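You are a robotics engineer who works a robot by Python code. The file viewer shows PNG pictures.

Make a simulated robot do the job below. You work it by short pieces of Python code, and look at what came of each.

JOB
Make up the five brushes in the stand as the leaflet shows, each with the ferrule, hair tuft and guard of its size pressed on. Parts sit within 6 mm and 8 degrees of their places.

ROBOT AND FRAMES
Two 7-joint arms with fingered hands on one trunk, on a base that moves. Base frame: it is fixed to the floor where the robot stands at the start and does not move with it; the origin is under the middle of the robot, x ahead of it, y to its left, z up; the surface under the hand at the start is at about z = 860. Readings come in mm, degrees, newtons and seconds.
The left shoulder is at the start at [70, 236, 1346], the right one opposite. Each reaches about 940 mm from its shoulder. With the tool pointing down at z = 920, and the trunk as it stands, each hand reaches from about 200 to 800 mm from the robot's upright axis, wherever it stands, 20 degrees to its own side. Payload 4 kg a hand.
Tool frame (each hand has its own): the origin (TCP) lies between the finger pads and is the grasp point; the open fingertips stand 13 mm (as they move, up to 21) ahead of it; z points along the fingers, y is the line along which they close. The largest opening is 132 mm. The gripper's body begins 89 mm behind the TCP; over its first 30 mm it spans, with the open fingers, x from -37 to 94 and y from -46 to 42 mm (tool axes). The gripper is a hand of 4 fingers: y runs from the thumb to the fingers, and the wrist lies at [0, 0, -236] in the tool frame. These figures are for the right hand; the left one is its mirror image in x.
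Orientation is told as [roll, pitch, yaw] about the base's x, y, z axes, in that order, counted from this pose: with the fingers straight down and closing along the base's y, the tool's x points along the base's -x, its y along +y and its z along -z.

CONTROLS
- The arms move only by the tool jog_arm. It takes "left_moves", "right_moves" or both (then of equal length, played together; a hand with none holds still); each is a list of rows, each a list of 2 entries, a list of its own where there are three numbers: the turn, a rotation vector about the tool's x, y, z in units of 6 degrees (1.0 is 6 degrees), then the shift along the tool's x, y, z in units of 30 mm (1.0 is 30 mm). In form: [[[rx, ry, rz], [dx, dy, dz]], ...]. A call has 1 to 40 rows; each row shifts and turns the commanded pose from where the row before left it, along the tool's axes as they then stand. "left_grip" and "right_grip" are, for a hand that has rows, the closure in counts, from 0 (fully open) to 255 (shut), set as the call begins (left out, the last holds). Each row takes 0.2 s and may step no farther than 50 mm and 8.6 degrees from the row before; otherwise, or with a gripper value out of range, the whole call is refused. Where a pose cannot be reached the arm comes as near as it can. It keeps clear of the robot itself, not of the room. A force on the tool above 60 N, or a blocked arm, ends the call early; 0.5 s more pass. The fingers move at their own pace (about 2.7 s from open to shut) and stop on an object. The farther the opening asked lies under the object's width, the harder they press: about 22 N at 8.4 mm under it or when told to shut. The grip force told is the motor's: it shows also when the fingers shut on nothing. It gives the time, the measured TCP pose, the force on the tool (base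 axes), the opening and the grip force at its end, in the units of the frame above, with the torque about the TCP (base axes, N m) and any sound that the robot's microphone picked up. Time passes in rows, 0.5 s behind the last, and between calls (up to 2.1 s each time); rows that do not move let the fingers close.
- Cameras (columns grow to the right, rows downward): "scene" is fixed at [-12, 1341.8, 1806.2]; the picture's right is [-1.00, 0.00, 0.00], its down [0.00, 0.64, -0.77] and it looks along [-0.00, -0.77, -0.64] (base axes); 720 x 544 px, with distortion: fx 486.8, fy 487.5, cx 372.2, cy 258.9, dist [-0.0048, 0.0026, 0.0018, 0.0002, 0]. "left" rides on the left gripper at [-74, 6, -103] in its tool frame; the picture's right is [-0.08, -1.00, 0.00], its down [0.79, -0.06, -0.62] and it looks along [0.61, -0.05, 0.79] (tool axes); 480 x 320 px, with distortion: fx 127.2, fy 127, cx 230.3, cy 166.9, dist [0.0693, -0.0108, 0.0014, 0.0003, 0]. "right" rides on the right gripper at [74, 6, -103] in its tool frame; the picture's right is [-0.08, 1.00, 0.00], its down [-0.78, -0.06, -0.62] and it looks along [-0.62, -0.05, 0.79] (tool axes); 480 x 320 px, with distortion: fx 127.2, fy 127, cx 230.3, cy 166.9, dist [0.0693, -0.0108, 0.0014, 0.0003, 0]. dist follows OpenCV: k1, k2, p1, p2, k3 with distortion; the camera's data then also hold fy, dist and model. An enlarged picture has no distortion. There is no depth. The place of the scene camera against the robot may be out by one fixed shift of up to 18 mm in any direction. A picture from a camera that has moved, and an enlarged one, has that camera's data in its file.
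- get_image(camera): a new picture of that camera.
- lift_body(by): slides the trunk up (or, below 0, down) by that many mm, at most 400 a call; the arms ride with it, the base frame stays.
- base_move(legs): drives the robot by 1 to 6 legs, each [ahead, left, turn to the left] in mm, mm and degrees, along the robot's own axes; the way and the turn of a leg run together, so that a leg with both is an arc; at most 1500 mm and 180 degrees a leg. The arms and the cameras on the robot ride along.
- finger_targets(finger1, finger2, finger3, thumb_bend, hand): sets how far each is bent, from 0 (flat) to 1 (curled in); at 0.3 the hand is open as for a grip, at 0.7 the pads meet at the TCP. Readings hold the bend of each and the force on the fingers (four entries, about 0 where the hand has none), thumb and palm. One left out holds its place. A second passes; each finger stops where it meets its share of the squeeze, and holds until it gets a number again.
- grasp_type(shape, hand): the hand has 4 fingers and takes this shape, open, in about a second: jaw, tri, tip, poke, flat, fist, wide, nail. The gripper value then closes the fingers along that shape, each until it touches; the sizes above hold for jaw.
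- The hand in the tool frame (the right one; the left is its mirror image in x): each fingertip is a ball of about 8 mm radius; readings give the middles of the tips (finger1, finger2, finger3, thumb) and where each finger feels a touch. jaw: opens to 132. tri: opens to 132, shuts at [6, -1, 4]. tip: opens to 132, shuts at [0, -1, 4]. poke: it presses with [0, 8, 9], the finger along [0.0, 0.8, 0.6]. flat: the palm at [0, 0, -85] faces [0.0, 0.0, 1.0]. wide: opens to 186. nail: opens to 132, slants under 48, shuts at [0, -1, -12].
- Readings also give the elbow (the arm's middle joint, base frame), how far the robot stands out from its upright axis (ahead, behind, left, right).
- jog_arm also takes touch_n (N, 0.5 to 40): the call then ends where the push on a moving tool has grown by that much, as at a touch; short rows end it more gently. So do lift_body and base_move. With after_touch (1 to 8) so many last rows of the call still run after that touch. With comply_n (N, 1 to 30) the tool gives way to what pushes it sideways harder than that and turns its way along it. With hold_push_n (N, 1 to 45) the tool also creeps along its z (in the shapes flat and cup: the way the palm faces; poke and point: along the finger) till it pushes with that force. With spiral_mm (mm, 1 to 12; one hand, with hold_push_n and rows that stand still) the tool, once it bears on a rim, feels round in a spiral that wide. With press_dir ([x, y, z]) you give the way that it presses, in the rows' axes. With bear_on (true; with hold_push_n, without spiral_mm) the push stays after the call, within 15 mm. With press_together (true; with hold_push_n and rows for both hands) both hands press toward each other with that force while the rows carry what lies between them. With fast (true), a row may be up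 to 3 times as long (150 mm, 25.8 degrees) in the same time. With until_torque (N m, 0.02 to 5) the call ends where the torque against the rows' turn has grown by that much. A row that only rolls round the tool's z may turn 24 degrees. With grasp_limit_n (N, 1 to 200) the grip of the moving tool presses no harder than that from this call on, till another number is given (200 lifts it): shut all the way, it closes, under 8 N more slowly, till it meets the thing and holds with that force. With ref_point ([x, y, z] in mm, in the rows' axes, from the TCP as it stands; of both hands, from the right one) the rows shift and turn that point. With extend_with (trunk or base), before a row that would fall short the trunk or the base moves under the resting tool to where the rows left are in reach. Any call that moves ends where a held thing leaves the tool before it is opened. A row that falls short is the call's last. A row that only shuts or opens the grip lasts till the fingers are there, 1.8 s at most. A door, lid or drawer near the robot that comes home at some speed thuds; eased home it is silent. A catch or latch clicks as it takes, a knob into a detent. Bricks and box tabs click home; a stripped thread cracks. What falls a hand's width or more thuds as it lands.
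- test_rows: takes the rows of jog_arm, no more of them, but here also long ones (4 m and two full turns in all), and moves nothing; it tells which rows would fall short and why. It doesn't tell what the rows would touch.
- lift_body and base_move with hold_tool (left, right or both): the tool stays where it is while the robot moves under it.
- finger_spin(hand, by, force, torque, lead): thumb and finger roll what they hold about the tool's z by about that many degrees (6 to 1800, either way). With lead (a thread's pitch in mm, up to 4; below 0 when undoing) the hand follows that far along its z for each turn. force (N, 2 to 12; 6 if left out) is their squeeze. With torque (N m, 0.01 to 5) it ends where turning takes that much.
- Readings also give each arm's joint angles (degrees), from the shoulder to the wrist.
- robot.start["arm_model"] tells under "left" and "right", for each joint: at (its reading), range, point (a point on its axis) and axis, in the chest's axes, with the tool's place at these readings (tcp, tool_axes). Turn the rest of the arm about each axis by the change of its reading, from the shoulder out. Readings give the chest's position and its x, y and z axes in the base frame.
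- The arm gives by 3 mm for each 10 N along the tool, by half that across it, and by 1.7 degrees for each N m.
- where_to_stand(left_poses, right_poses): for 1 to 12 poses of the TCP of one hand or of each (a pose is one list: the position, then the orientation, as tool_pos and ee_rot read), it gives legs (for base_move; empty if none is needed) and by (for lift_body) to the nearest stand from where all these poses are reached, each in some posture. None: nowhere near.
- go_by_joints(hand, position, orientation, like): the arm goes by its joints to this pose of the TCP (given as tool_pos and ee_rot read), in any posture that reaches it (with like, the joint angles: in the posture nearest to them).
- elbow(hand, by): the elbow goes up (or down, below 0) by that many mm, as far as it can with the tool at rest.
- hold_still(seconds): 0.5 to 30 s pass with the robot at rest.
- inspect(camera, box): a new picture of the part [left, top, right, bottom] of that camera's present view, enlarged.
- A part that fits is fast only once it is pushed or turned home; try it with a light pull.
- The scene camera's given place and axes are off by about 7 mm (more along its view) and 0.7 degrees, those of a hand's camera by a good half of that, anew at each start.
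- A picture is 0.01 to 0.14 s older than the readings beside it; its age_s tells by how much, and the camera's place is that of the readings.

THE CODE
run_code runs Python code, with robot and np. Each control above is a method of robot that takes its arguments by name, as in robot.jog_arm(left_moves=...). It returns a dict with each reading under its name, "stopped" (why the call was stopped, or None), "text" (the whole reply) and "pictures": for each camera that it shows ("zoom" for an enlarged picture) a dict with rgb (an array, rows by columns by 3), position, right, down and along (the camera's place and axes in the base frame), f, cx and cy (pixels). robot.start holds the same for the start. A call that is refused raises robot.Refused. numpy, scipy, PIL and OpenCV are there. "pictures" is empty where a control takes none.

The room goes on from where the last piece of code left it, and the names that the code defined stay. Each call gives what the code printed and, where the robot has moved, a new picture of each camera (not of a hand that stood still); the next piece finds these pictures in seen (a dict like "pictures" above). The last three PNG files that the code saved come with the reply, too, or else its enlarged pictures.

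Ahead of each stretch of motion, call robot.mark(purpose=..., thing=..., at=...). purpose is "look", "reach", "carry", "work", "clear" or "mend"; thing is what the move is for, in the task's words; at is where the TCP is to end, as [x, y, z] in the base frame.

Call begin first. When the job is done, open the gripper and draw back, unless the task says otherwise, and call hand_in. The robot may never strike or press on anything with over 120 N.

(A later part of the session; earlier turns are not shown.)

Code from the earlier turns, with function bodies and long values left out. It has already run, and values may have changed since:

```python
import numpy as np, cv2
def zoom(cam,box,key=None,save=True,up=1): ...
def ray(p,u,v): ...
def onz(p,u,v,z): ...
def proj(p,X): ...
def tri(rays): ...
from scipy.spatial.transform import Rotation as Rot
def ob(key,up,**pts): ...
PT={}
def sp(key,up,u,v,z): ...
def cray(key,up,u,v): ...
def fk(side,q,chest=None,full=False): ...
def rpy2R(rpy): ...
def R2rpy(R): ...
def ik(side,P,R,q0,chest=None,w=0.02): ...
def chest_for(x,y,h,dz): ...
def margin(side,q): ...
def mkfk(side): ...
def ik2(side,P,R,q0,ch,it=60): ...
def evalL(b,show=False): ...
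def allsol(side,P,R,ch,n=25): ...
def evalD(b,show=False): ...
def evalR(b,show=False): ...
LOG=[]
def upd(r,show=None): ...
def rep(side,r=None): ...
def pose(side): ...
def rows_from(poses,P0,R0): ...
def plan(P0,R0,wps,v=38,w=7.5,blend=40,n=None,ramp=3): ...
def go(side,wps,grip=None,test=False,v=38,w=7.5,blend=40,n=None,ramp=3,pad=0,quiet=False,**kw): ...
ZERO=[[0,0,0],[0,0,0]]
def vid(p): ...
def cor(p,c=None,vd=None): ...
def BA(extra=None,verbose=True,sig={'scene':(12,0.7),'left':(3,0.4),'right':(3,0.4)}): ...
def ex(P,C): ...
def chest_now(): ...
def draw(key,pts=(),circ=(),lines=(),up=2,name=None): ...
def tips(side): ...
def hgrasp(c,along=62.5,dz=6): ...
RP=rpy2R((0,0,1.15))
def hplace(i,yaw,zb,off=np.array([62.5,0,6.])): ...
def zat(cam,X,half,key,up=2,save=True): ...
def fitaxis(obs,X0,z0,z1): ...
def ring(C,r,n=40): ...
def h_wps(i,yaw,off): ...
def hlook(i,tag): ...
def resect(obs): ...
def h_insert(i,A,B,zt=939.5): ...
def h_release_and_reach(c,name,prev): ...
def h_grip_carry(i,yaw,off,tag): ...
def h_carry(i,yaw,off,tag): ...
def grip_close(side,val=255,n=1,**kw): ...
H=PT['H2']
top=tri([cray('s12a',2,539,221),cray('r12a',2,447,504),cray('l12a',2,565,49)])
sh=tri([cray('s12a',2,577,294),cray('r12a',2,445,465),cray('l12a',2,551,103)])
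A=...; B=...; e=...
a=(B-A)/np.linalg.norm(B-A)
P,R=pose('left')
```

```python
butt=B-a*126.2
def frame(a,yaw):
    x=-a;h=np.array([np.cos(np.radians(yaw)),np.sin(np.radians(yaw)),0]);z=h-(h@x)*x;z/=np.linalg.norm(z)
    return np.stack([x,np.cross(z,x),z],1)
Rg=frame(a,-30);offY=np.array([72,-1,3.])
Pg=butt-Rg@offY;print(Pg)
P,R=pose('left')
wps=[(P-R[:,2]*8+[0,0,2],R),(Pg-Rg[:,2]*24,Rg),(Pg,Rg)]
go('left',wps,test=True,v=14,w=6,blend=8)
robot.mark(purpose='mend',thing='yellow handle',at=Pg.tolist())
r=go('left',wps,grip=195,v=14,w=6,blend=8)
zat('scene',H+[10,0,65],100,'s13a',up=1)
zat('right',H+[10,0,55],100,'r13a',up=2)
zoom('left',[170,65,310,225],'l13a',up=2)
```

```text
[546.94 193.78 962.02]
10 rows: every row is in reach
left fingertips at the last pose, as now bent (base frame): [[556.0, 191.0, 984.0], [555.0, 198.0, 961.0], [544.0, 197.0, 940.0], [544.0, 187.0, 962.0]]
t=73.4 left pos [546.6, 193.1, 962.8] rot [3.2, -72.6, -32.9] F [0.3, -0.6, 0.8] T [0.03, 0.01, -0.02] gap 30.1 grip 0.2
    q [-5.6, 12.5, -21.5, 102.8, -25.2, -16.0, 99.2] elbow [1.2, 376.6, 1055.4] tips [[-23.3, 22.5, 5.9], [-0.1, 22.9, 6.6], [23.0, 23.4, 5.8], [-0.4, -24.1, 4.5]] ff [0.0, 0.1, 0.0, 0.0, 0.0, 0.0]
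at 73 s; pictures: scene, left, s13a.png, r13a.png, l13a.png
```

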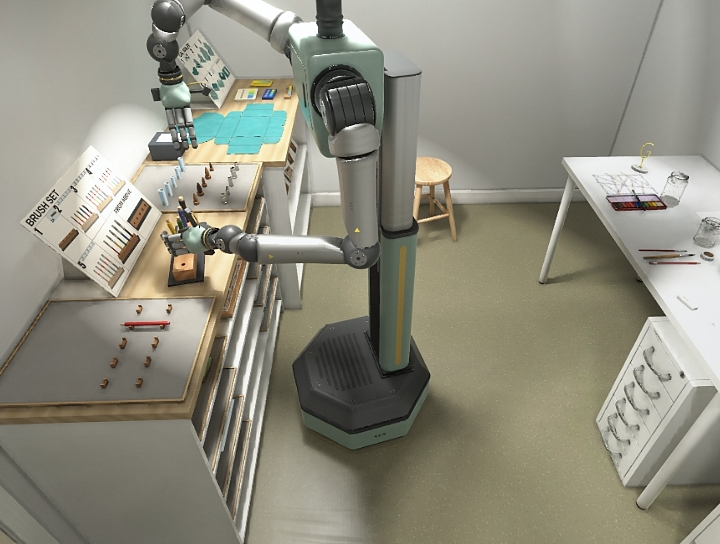

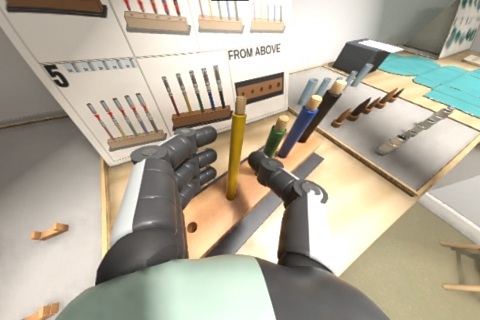

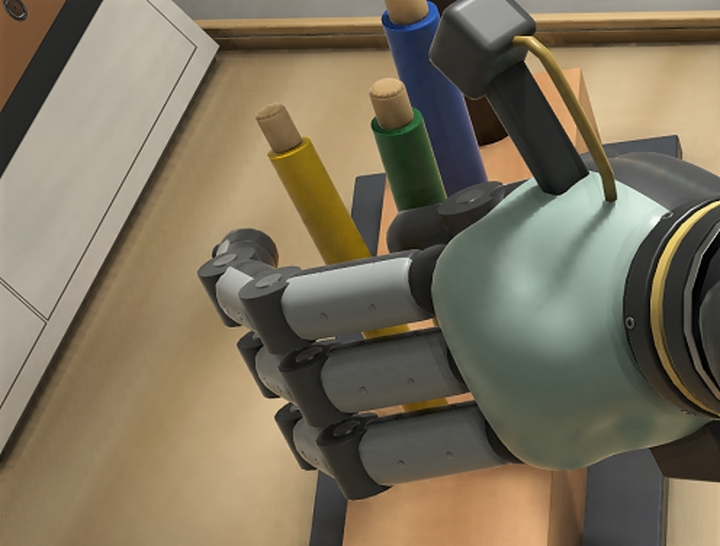

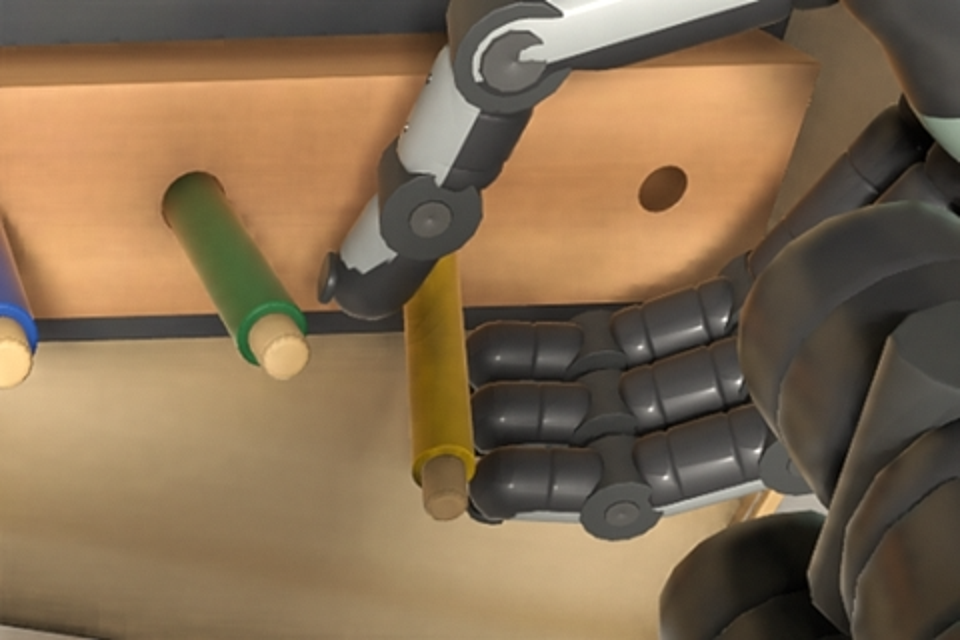

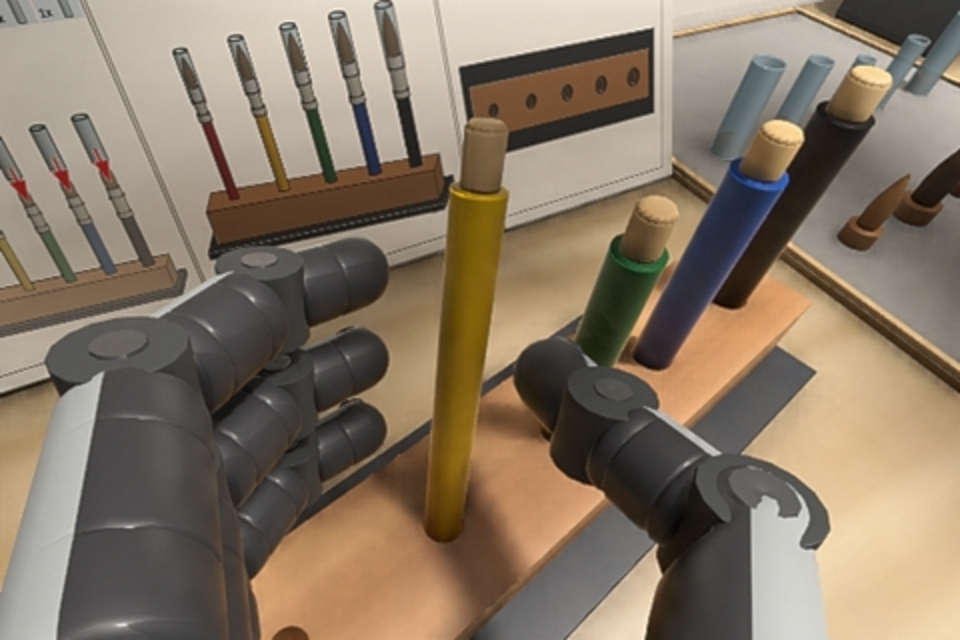

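```python
r=upd(robot.jog_arm(left_moves=[ZERO]*7,left_grip=255,grasp_limit_n=10),'left');print(r.get('left_touch'))
zoom('left',[170,65,310,225],'l14a',up=1)
if min(r['left_finger forces'][:3])>1:
    P,R=pose('left');M0=A.copy();M1=PT['H2']+[0,0,-1.0]
    rv=np.cross(a,[0,0,1]);rv=rv/np.linalg.norm(rv)*np.arccos(a[2])
    ps=[]
    for t in [.08,.2,.35,.5,.65,.8,.92,1]:
        Q=Rot.from_rotvec(rv*t).as_matrix();ps.append((M0+(M1-M0)*t+Q@(P-M0),Q@R))
    robot.mark(purpose='mend',thing='yellow handle',at=ps[-1][0].tolist())
    r=upd(robot.jog_arm(left_moves=rows_from(ps,P,R),touch_n=8),'left');print(r.get('left_touch'))
    zat('right',H+[10,0,55],100,'r14a',up=2)
    zoom('left',[170,65,310,225],'l14b',up=2)
```

```text
t=75.7 left pos [546.6, 193.0, 962.7] rot [3.1, -72.7, -32.9] F [0.1, 1.1, -0.5] T [-0.03, 0.0, 0.0] gap 5.6 grip 10.1
    q [-5.6, 12.5, -21.5, 102.8, -25.1, -16.0, 99.2] elbow [1.2, 376.6, 1055.4] tips [[-23.3, 8.6, 4.8], [-0.5, 8.2, 6.7], [22.8, 9.2, 5.0], [-1.0, -15.6, 3.6]] ff [3.4, 4.1, 2.9, 0.0, 10.2, 0.0]
[[-22.8, 2.2, 4.8], [0.3, 1.7, 5.6], [22.8, 3.1, 5.0], [0.4, -9.1, 4.4]]
t=77.8 left pos [529.6, 201.6, 963.7] rot [175.1, -89.9, 155.4] F [1.1, 1.0, 0.3] T [-0.01, -0.01, -0.02] gap 5.7 grip 10.5
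    q [-8.9, 12.1, -19.5, 93.6, -24.4, 11.8, 93.7] elbow [-18.6, 371.3, 1053.9] tips [[-23.3, 8.6, 4.8], [-0.5, 8.2, 6.7], [22.8, 9.2, 5.0], [-1.0, -15.6, 3.6]] ff [3.3, 4.2, 3.1, 0.0, 10.3, 0.0]
[[-23.6, 1.6, 3.6], [0.1, 3.2, 6.1], [22.6, 2.3, 4.9], [-0.2, -9.1, 4.5]]
at 78 s; pictures: scene, left, l14a.png, r14a.png, l14b.png
```

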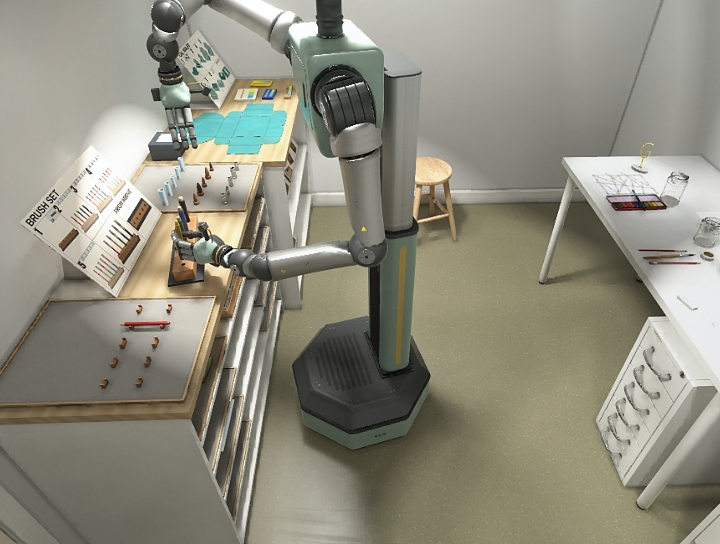

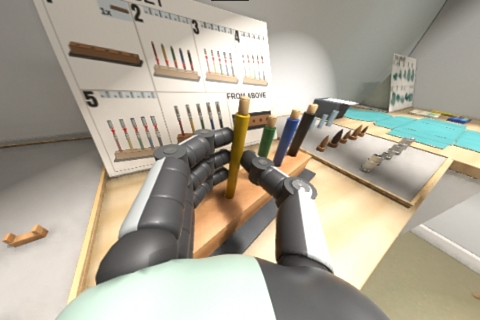

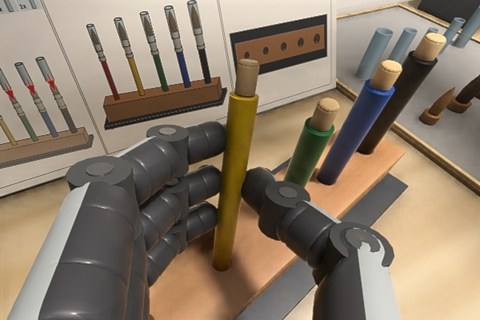

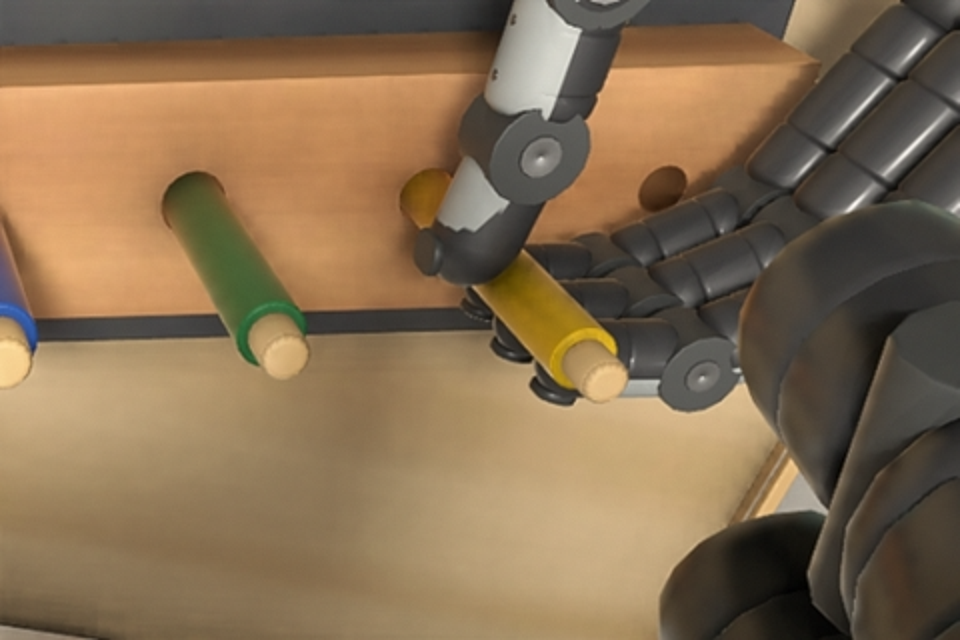

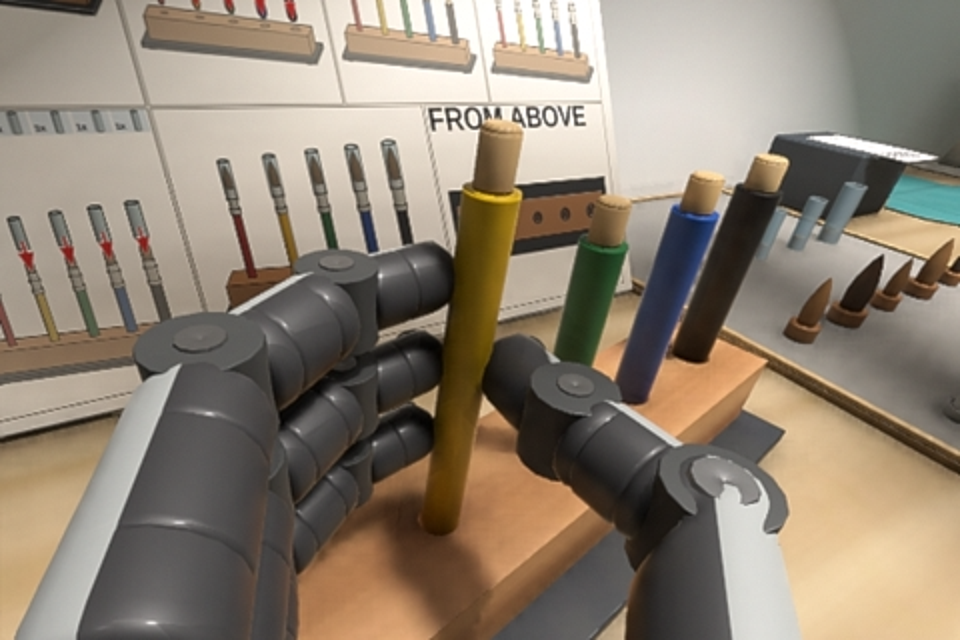

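```python
zat('scene',H+[10,0,65],100,'s14a',up=1)
resect([('l14b',2,'K3',615,202),('l14b',2,'K4',707,177),('l14b',2,'K5',771,160),('l14b',2,'Cc',767,364)])
top=tri([cray('r14a',2,605,381),cray('l14b',2,502,126)]);print(top,PT['H2'])
P,R=pose('left');d=(PT['H2']-top[0])*0.55;d[2]=0;print(d)
if np.linalg.norm(d)<3:
    T=P+d;T[2]=942
    robot.mark(purpose='mend',thing='yellow handle',at=T.tolist())
    r=go('left',[(P+d+[0,0,-2],R),(T,R)],v=4,blend=2,ramp=1,touch_n=4)
    zoom('left',[170,65,310,225],'l14c',up=2)
```

```text
resect [ 1.45  1.23  0.32 -0.01  0.13  0.06] res 0.775
(array([ 530.94,  197.4 , 1017.89]), [np.float64(0.4620913854199673), np.float64(0.4620913854200569)]) [532.52 201.08 905.51]
[0.87 2.03 0.  ]
t=79.3 left pos [530.1, 205.0, 942.3] rot [-144.2, -89.9, 114.3] F [0.1, -0.6, -0.2] T [-0.04, 0.0, 0.03] gap 5.7 grip 10.3
    q [-7.8, 11.9, -19.9, 88.9, -24.6, 15.2, 92.5] elbow [-10.3, 372.7, 1054.3] tips [[-23.3, 8.6, 4.8], [-0.5, 8.2, 6.7], [22.8, 9.2, 5.0], [-1.0, -15.6, 3.6]] ff [4.0, 3.6, 2.4, 0.0, 11.1, 0.1]
at 79 s; pictures: scene, left, s14a.png, l14c.png
```

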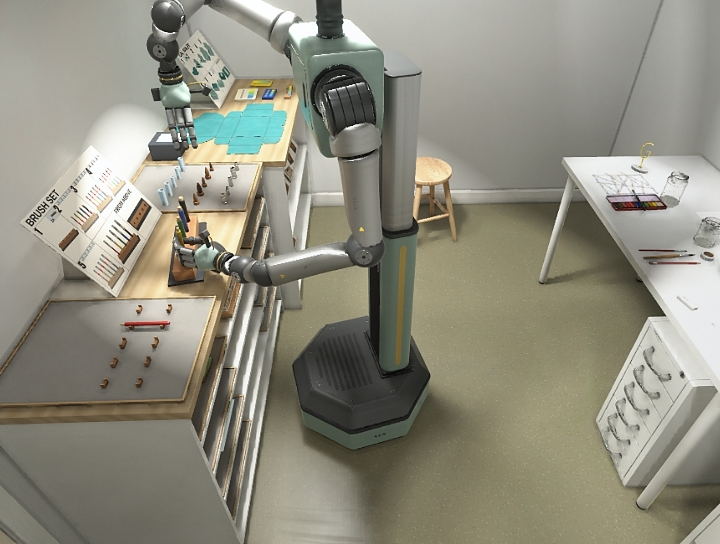

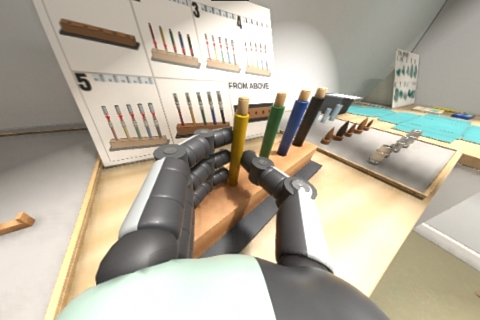

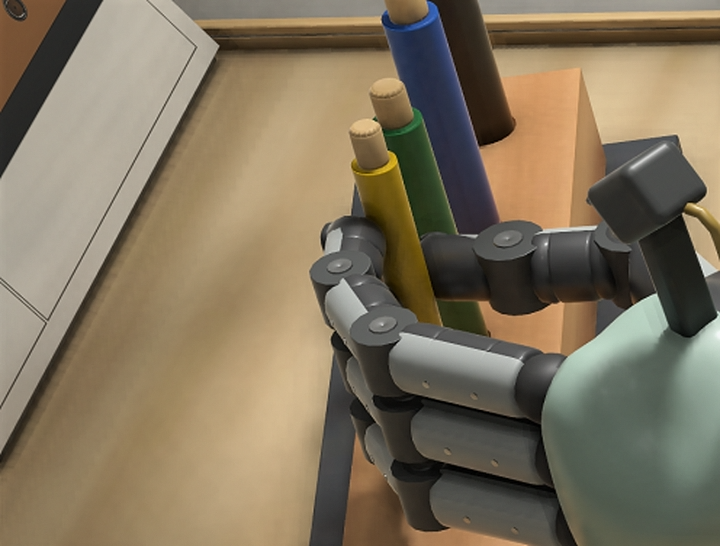

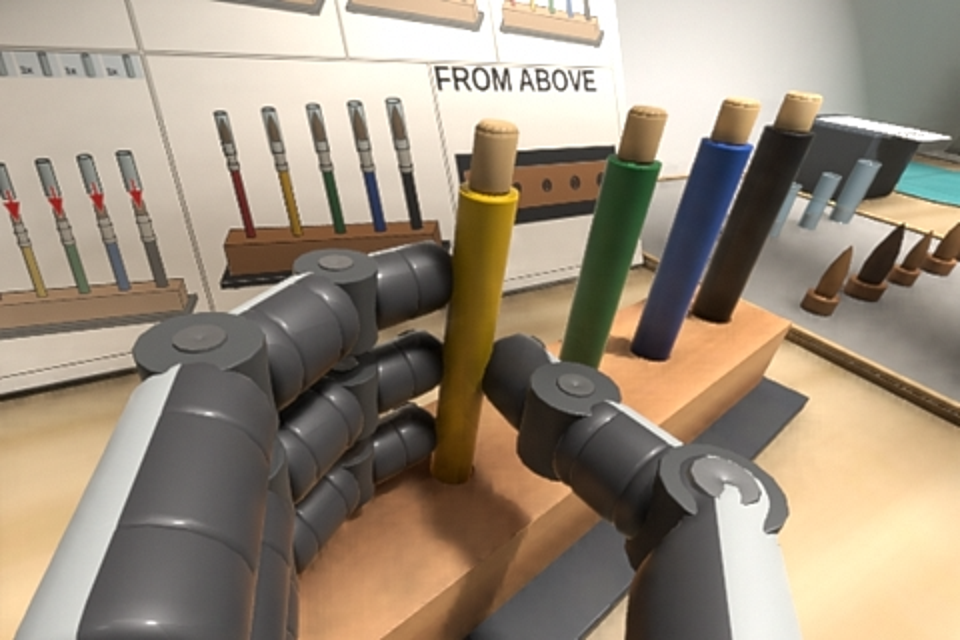

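```python
P,R=pose('left');G=hgrasp('r',62,2.5)+[0,1,0];print(G)
W1=P-R[:,2]*50+[0,0,14];mid=np.array([515,350,990.])
wps=[(W1,R),(mid,(0,-50,-8)),(G+[-2,0,45],(0,-4,1.15)),(G,RP)]
t=robot.test_rows(left_moves=rows_from(plan(P,R,wps,blend=[22,70,22]),P,R))['text'];print(t)
assert 'every row' in t
robot.mark(purpose='clear',thing='yellow handle',at=W1.tolist())
upd(robot.jog_arm(left_moves=[ZERO],left_grip=190))
robot.mark(purpose='reach',thing='red handle',at=G.tolist())
go('left',wps,blend=[22,70,22])
zoom('left',[170,70,300,215],'lg',up=2)
zat('right',PT['H3']+[0,0,40],130,'r15a',up=2)
```

```text
[565.57 463.47 881.63]
left hand would fall short: row 12, 13, 14, 15 (row 12: joint 5, 7 at its end (1 is at the shoulder); short by 5.0 mm and 2.0 degrees; another posture of the arm reaches the last pose; with extend_with the robot looks for a place from which the rows are in reach)
left fingertips at the last pose, as now bent (base frame): [[589.0, 472.0, 877.0], [566.0, 471.0, 876.0], [543.0, 472.0, 877.0], [567.0, 447.0, 878.0]]
Traceback (most recent call last):
  File "code53", line 6, in <module>
    assert 'every row' in t
           ^^^^^^^^^^^^^^^^
AssertionError
at 79 s; pictures: scene
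```

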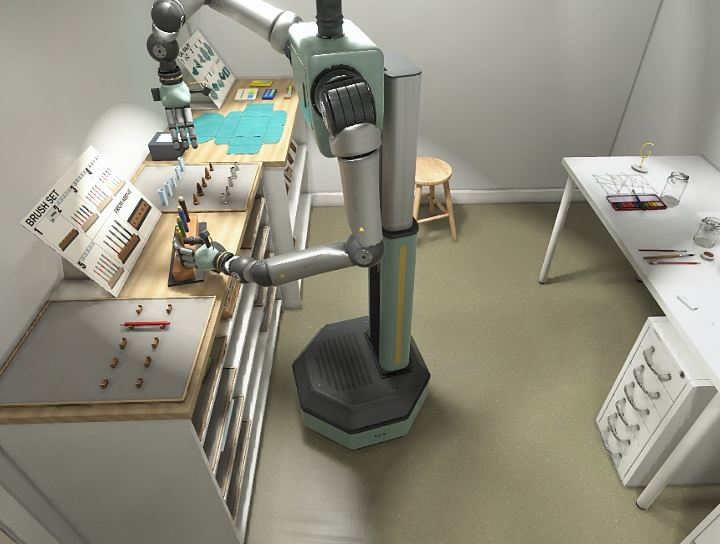

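```python
good=[]
for mid,rp in [((500,330,975),(0,-70,10)),((500,370,985),(0,-60,10)),((500,400,975),(0,-65,20)),((490,380,980),(0,-70,0)),((530,420,975),(0,-55,15))]:
    wps=[(W1,R),(np.array(mid,float),rp),(G+[-2,0,45],(0,-4,1.15)),(G,RP)]
    t=robot.test_rows(left_moves=rows_from(plan(P,R,wps,blend=[22,70,22]),P,R))['text'];print(mid,rp,t.split('\n')[0][:150])
    if 'every row' in t: good.append(wps)
```

```text
(500, 330, 975) (0, -70, 10) every row is in reach
(500, 370, 985) (0, -60, 10) every row is in reach
(500, 400, 975) (0, -65, 20) every row is in reach
(490, 380, 980) (0, -70, 0) every row is in reach
(530, 420, 975) (0, -55, 15) every row is in reach
at 79 s; pictures: scene
```

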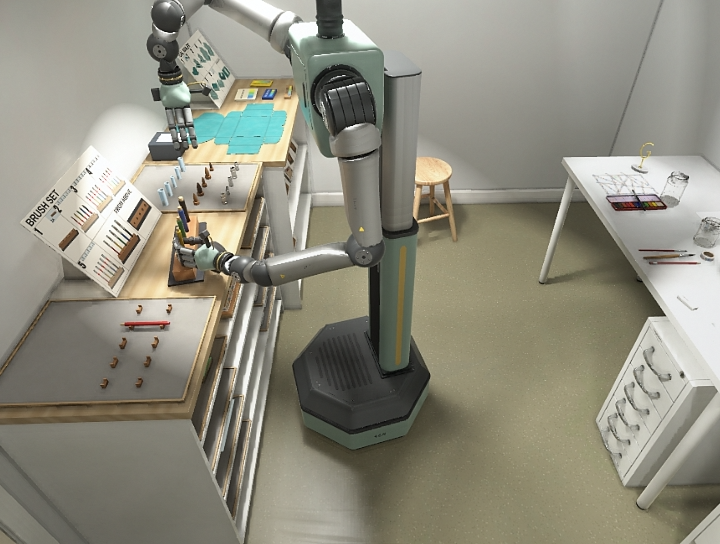

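```python
wps=good[1]
robot.mark(purpose='clear',thing='yellow handle',at=W1.tolist())
upd(robot.jog_arm(left_moves=[ZERO],left_grip=190))
robot.mark(purpose='reach',thing='red handle',at=G.tolist())
go('left',wps,blend=[22,70,22])
zoom('left',[170,70,300,215],'lg',up=2)
zat('right',PT['H3']+[0,0,40],130,'r15a',up=2)
```

```text
t=84.8 left pos [568.6, 463.0, 882.2] rot [-0.2, -0.1, 0.7] F [0.4, 0.6, 0.7] T [0.02, 0.0, -0.02] gap 33.3 grip 0.0
    q [30.3, -0.4, 2.3, 65.9, -12.8, -96.1, 85.9] elbow [217.3, 370.1, 1113.8] tips [[-22.8, 24.9, 6.2], [-0.2, 24.7, 4.8], [22.3, 24.6, 5.1], [0.2, -27.8, 3.7]] ff [0.9, 0.0, 0.1, 0.0, 0.1, 0.0]
at 85 s; pictures: scene, left, lg.png, r15a.png
```

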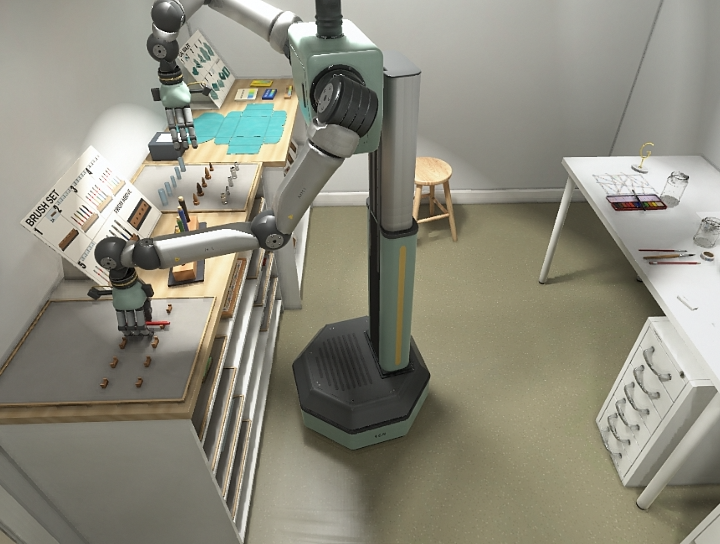

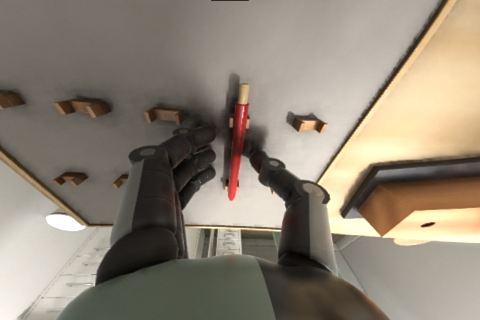

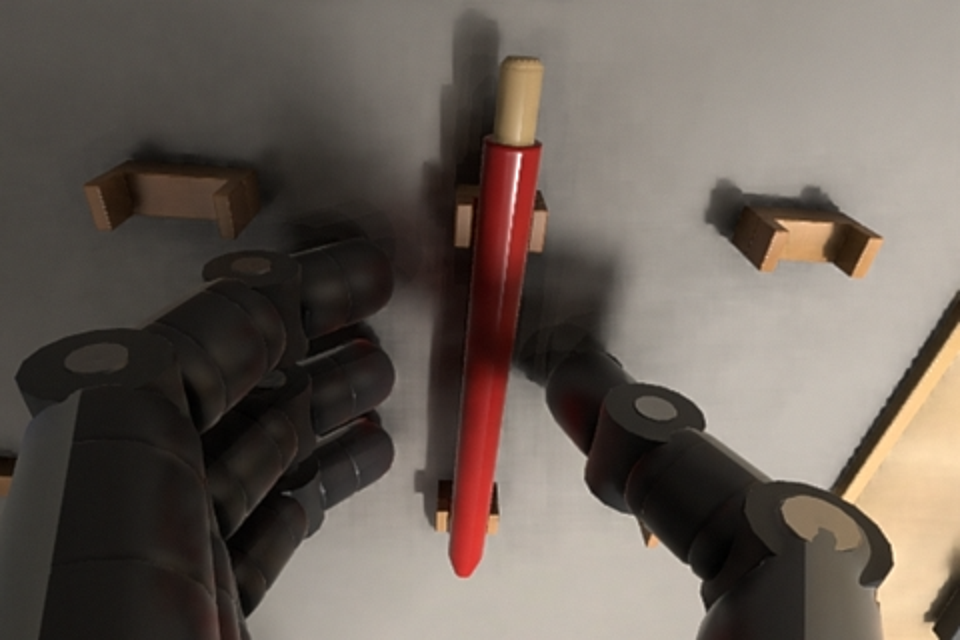

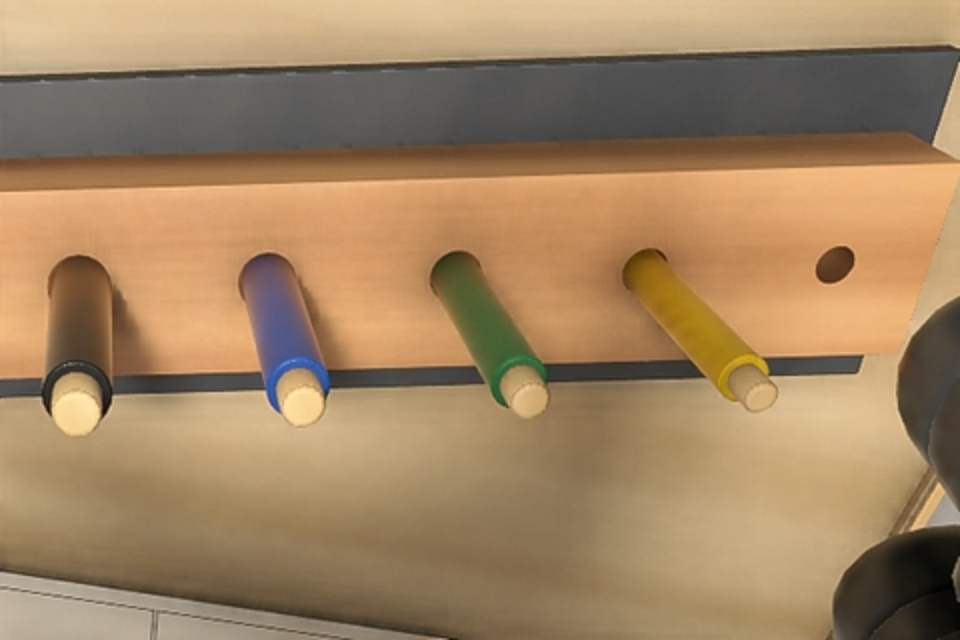

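```python
r=upd(robot.jog_arm(left_moves=[[[0,0,0],[2.8/30,-1.5/30,-0.3/30]]]+[ZERO]*8,left_grip=255,grasp_limit_n=10),'left');print(r.get('left_touch'))
p=zoom('left',[170,70,300,215],'lg',up=2)
```

```text
t=86.7 left pos [564.4, 461.8, 880.2] rot [-0.2, -0.2, 0.8] F [-0.2, 0.1, 0.5] T [0.04, -0.01, 0.05] gap 4.1 grip 9.8
    q [29.6, -0.6, 2.3, 67.0, -12.8, -96.4, 86.0] elbow [213.5, 372.6, 1109.7] tips [[-23.1, 8.7, 5.5], [0.0, 9.6, 4.7], [22.7, 10.1, 5.1], [0.5, -13.7, 4.2]] ff [4.0, 2.4, 2.8, 0.0, 9.1, 0.0]
[[-22.8, 4.0, 3.6], [-0.9, 4.7, 3.2], [22.1, 4.3, 2.9], [0.2, -5.6, 1.7]]
at 87 s; pictures: scene, left, lg.png
```

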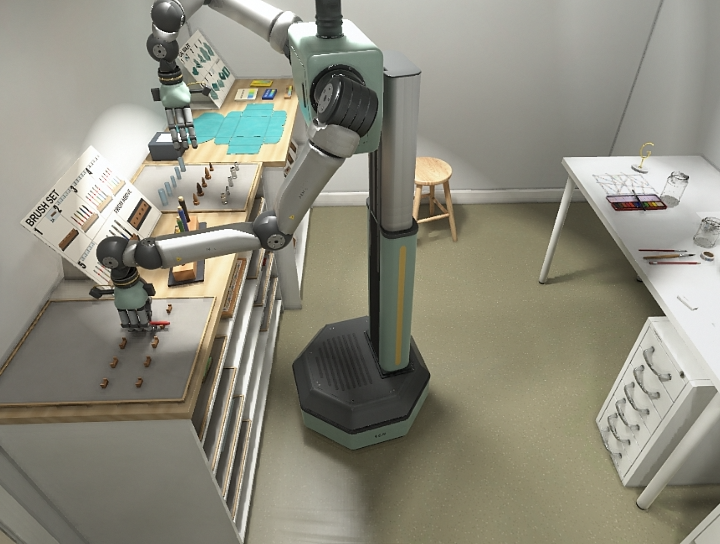

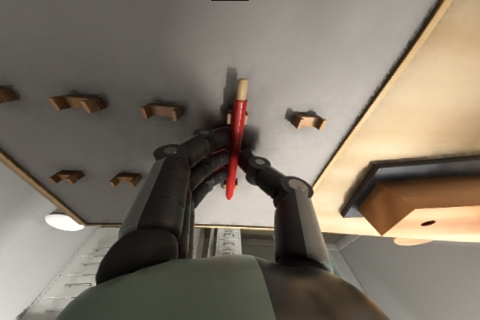

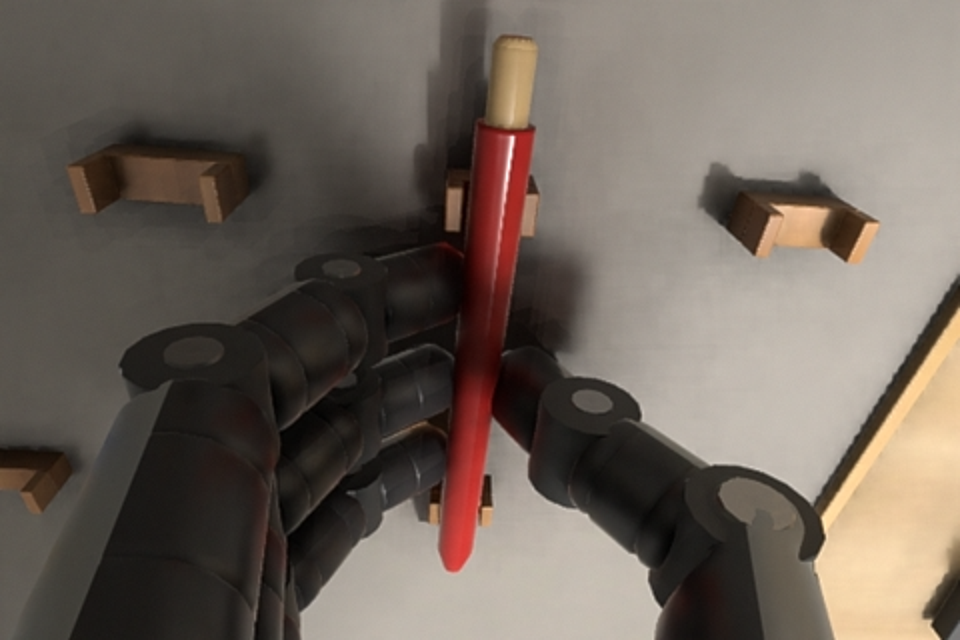

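```python
h_carry(1,-8,[61.5,-1,2],'16a')
```

```text
STOPPED: stopped in row 9 (left hand): the held thing left the tool; the commanded pose is now the measured one
t=89.3 left pos [550.9, 414.3, 978.1] rot [-0.4, -37.2, -1.4] F [0.0, 0.5, 0.1] T [0.0, 0.01, -0.02] gap 0.0 grip 9.7
    q [7.1, -9.7, 14.9, 108.1, -45.5, -77.1, 102.9] elbow [103.6, 289.9, 1059.5] tips [[-22.1, -1.7, 2.4], [0.6, 9.5, 5.2], [23.0, 0.9, 3.9], [0.1, -4.0, 2.1]] ff [0.0, 0.1, 0.1, 0.1, 0.0, 0.0]
[518.45 256.97 974.5 ]
at 89 s; pictures: scene, left, s16a.png, r16a.png, l16a.png
```

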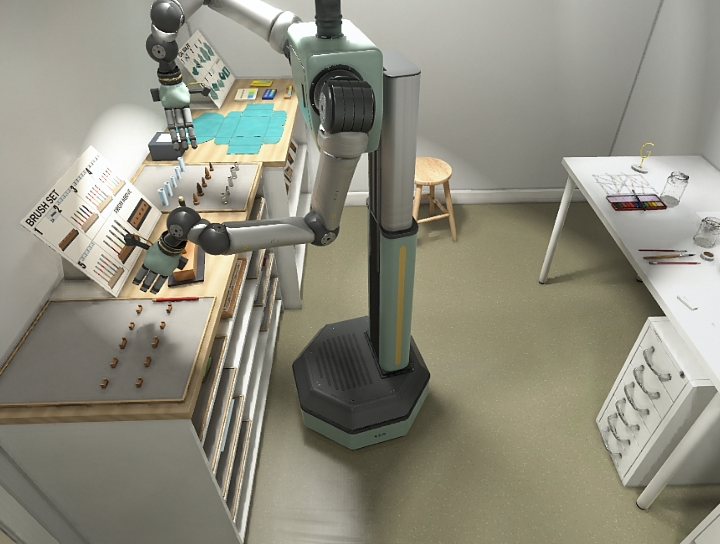

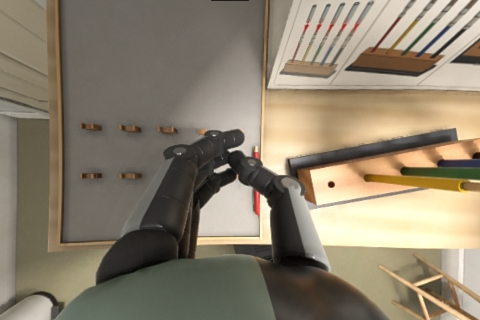

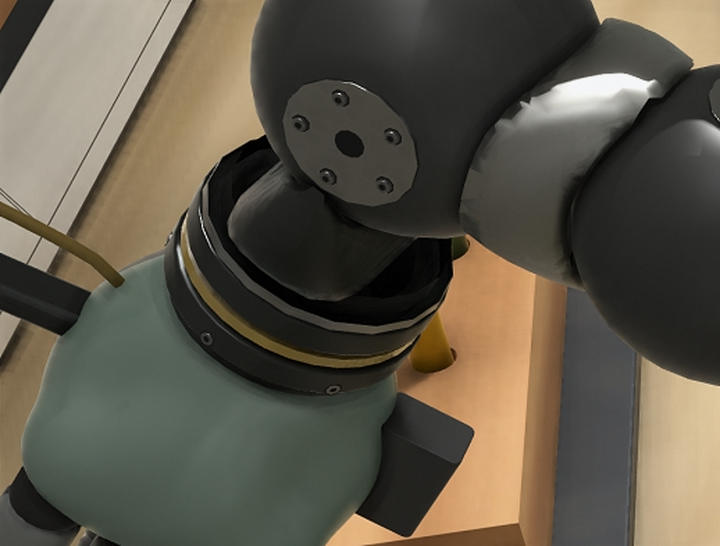

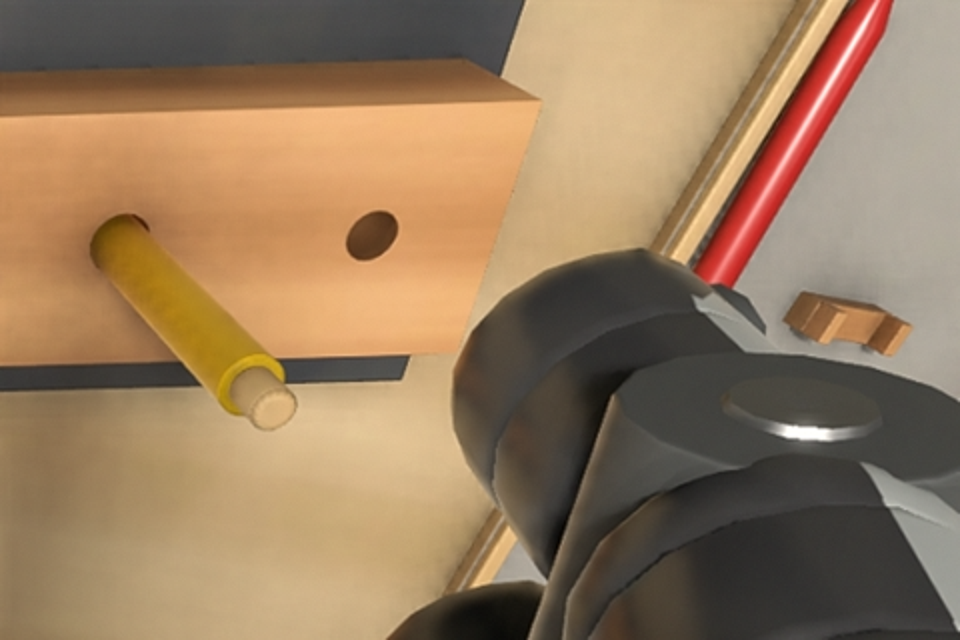

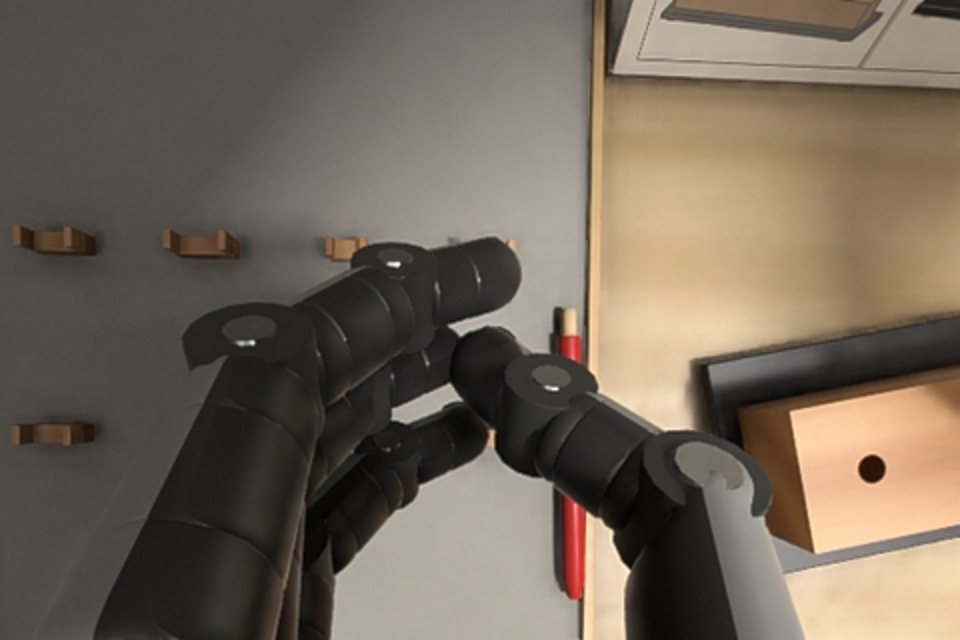

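```python
print(LOG[-1]['text'][-300:])
zoom('scene',[148,280,218,322],'s17a',up=2)
zoom('left',[232,135,292,225],'l17a',up=3)
zat('right',np.array([480,355,866.]),70,'r17a',up=2)
```

```text
, heading: [20.0, 75.8, 16.0]
stands out: [636.0, 288.0, 318.0, 501.0]
chest position: [26.4, 72.7, 1397.1]
chest axes: [[0.9619, 0.2734, -0.0043], [-0.2734, 0.9619, 0.0006], [0.0043, 0.0006, 1.0]]
stopped in row 9 (left hand): the held thing left the tool; the commanded pose is now the measured one
at 89 s; pictures: s17a.png, l17a.png, r17a.png
```

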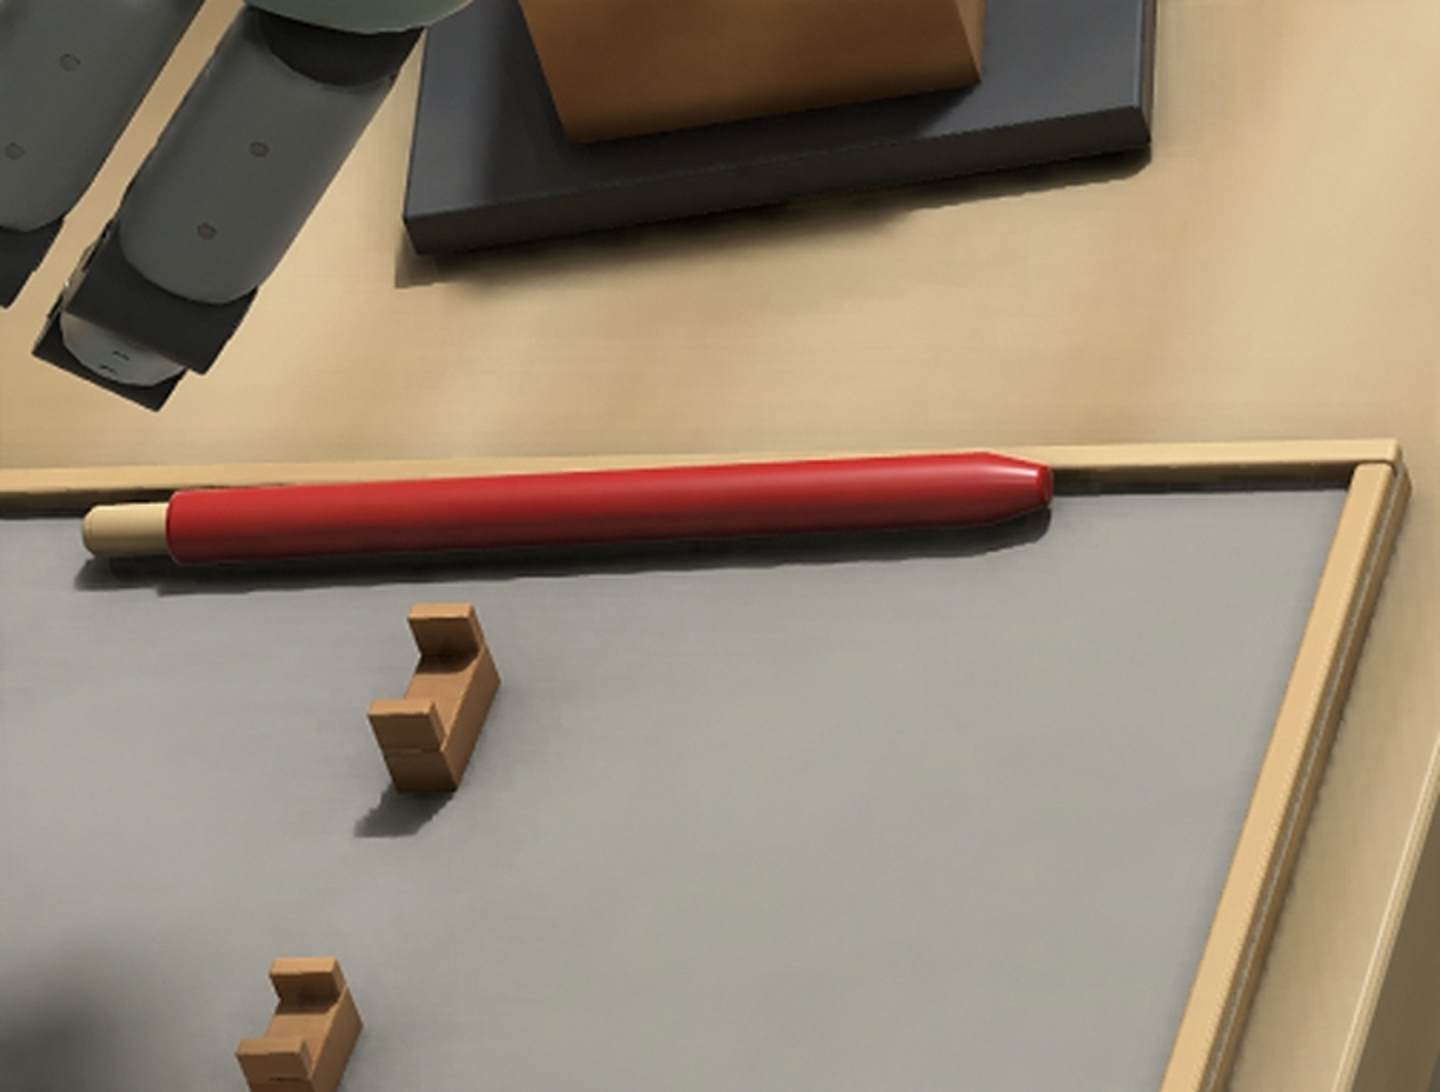

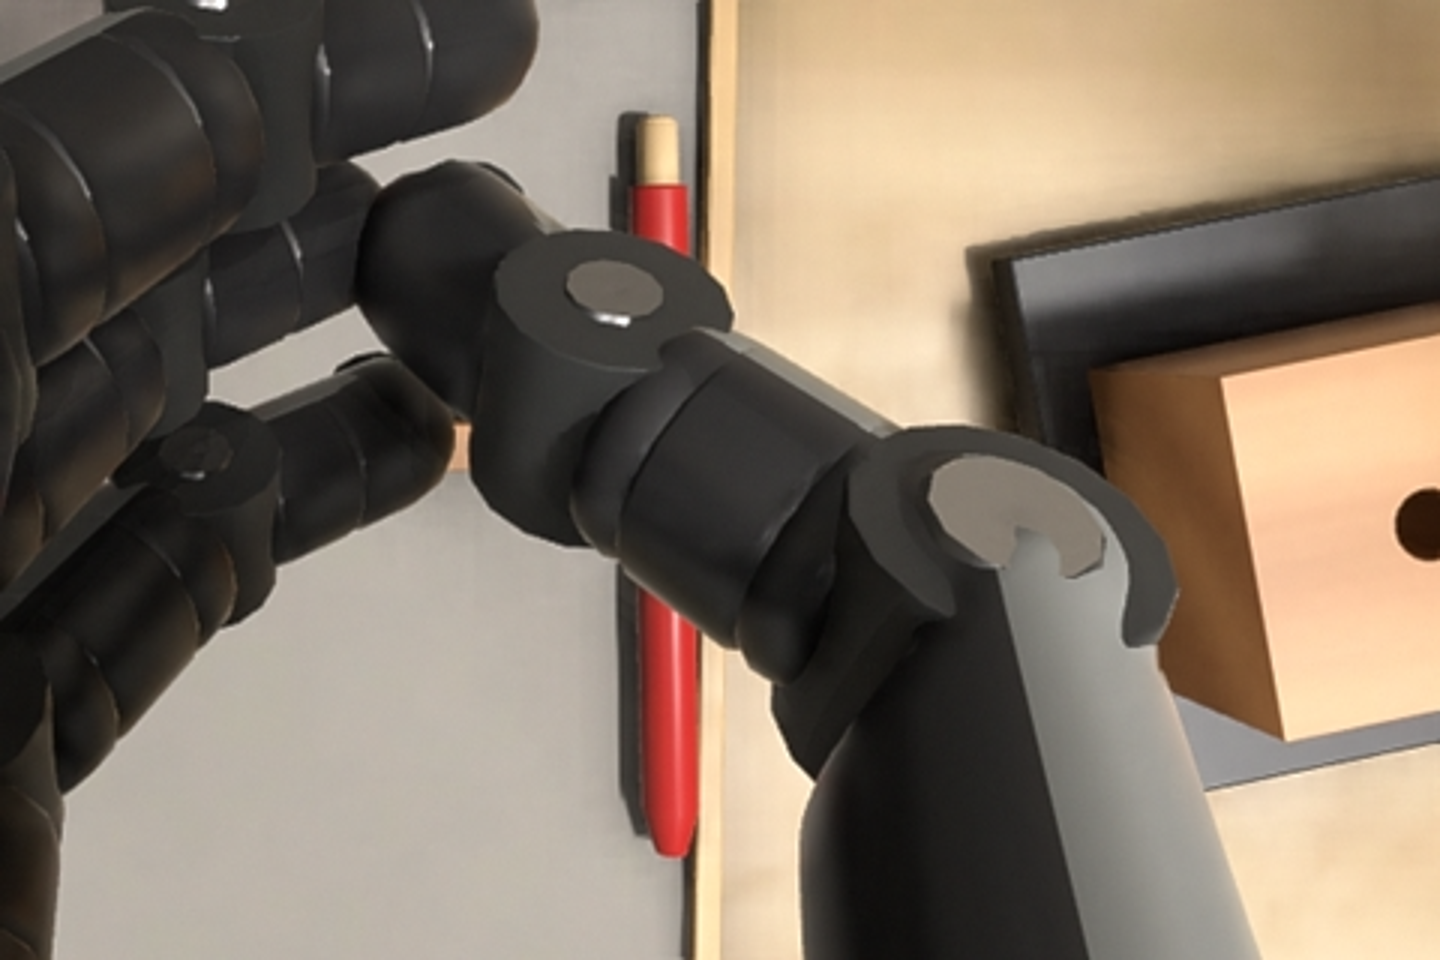

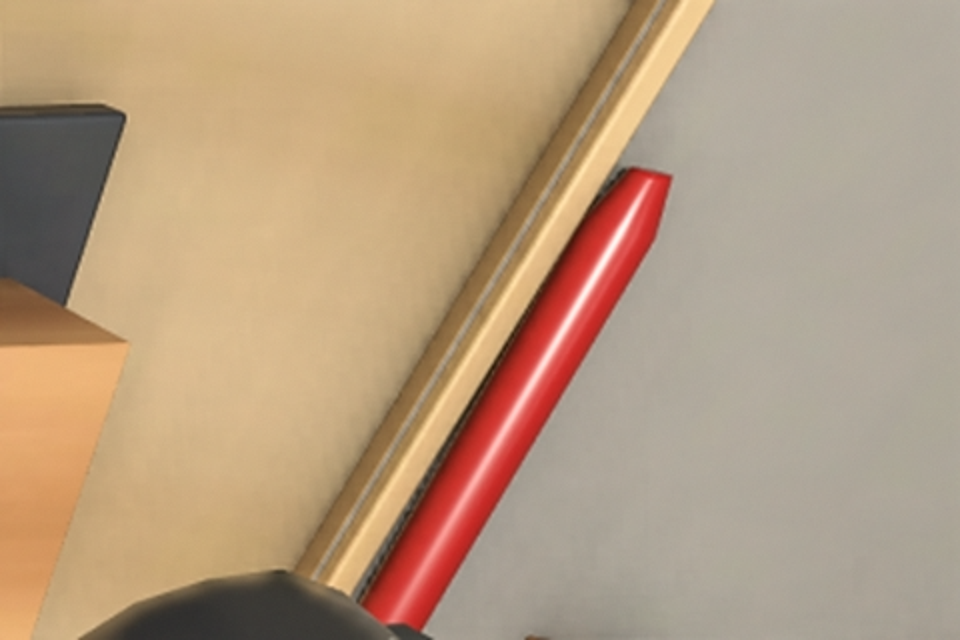

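```python
resect([('l17a',3,'Cb',1223,378),('l17a',3,'Ca',1283,739),('l17a',3,'H1',1420,524)])
Bn=tri([cray('s17a',2,1044,485),cray('l17a',3,671,853),cray('r17a',2,650,172)]);print('butt',Bn)
Sn=tri([cray('s17a',2,174,527),cray('l17a',3,661,187)]);print('shoulder',Sn)
for z in (866,867,868,869,870):
    print(z,'rim top outer/inner (scene)',sp('s17a',2,1100,446,z)[1].round(1),sp('s17a',2,1100,467,z)[1].round(1),'left',sp('l17a',3,722,900,z)[1].round(1),sp('l17a',3,698,900,z)[1].round(1),'right',sp('r17a',2,690,0,z)[:2].round(1),sp('r17a',2,713,0,z)[:2].round(1))
for z in (861,862,863,864):
    print(z,'rim foot (scene)',sp('s17a',2,1100,494,z)[:2].round(1),'left',sp('l17a',3,686,900,z)[:2].round(1))
print('cradle green',sp('s17a',2,440,606,878),sp('s17a',2,402,706,878),sp('s17a',2,425,790,863))
```

```text
resect [-0.92  0.29 -0.09 -0.03 -0.02 -0.  ] res 0.9
butt (array([455.89, 360.43, 871.68]), [np.float64(0.24063604486605622), np.float64(0.6096545747361415), np.float64(0.6883229915236484)])
shoulder (array([570.63, 366.23, 870.53]), [np.float64(0.255518735858891), np.float64(0.25551873585898094)])
866 rim top outer/inner (scene) 347.2 351.4 left 349.4 353.7 right [435.9 354.9] [435.2 358.2]
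867 rim top outer/inner (scene) 348.3 352.4 left 349.7 354.0 right [435.9 354.2] [435.2 357.4]
868 rim top outer/inner (scene) 349.3 353.5 left 350.0 354.3 right [435.9 353.4] [435.2 356.6]
869 rim top outer/inner (scene) 350.4 354.5 left 350.3 354.5 right [435.9 352.6] [435.2 355.9]
870 rim top outer/inner (scene) 351.4 355.5 left 350.6 354.8 right [435.8 351.9] [435.2 355.1]
861 rim foot (scene) [452.9 351.4] left [442.7 354.4]
862 rim foot (scene) [452.4 352.5] left [443.1 354.7]
863 rim foot (scene) [451.9 353.5] left [443.5 355. ]
864 rim foot (scene) [451.4 354.6] left [443.9 355.3]
cradle green [526.24 389.49 878.  ] [525.48 408.03 878.  ] [526.23 408.62 863.  ]
at 89 s; pictures: none, as the robot has not moved
```

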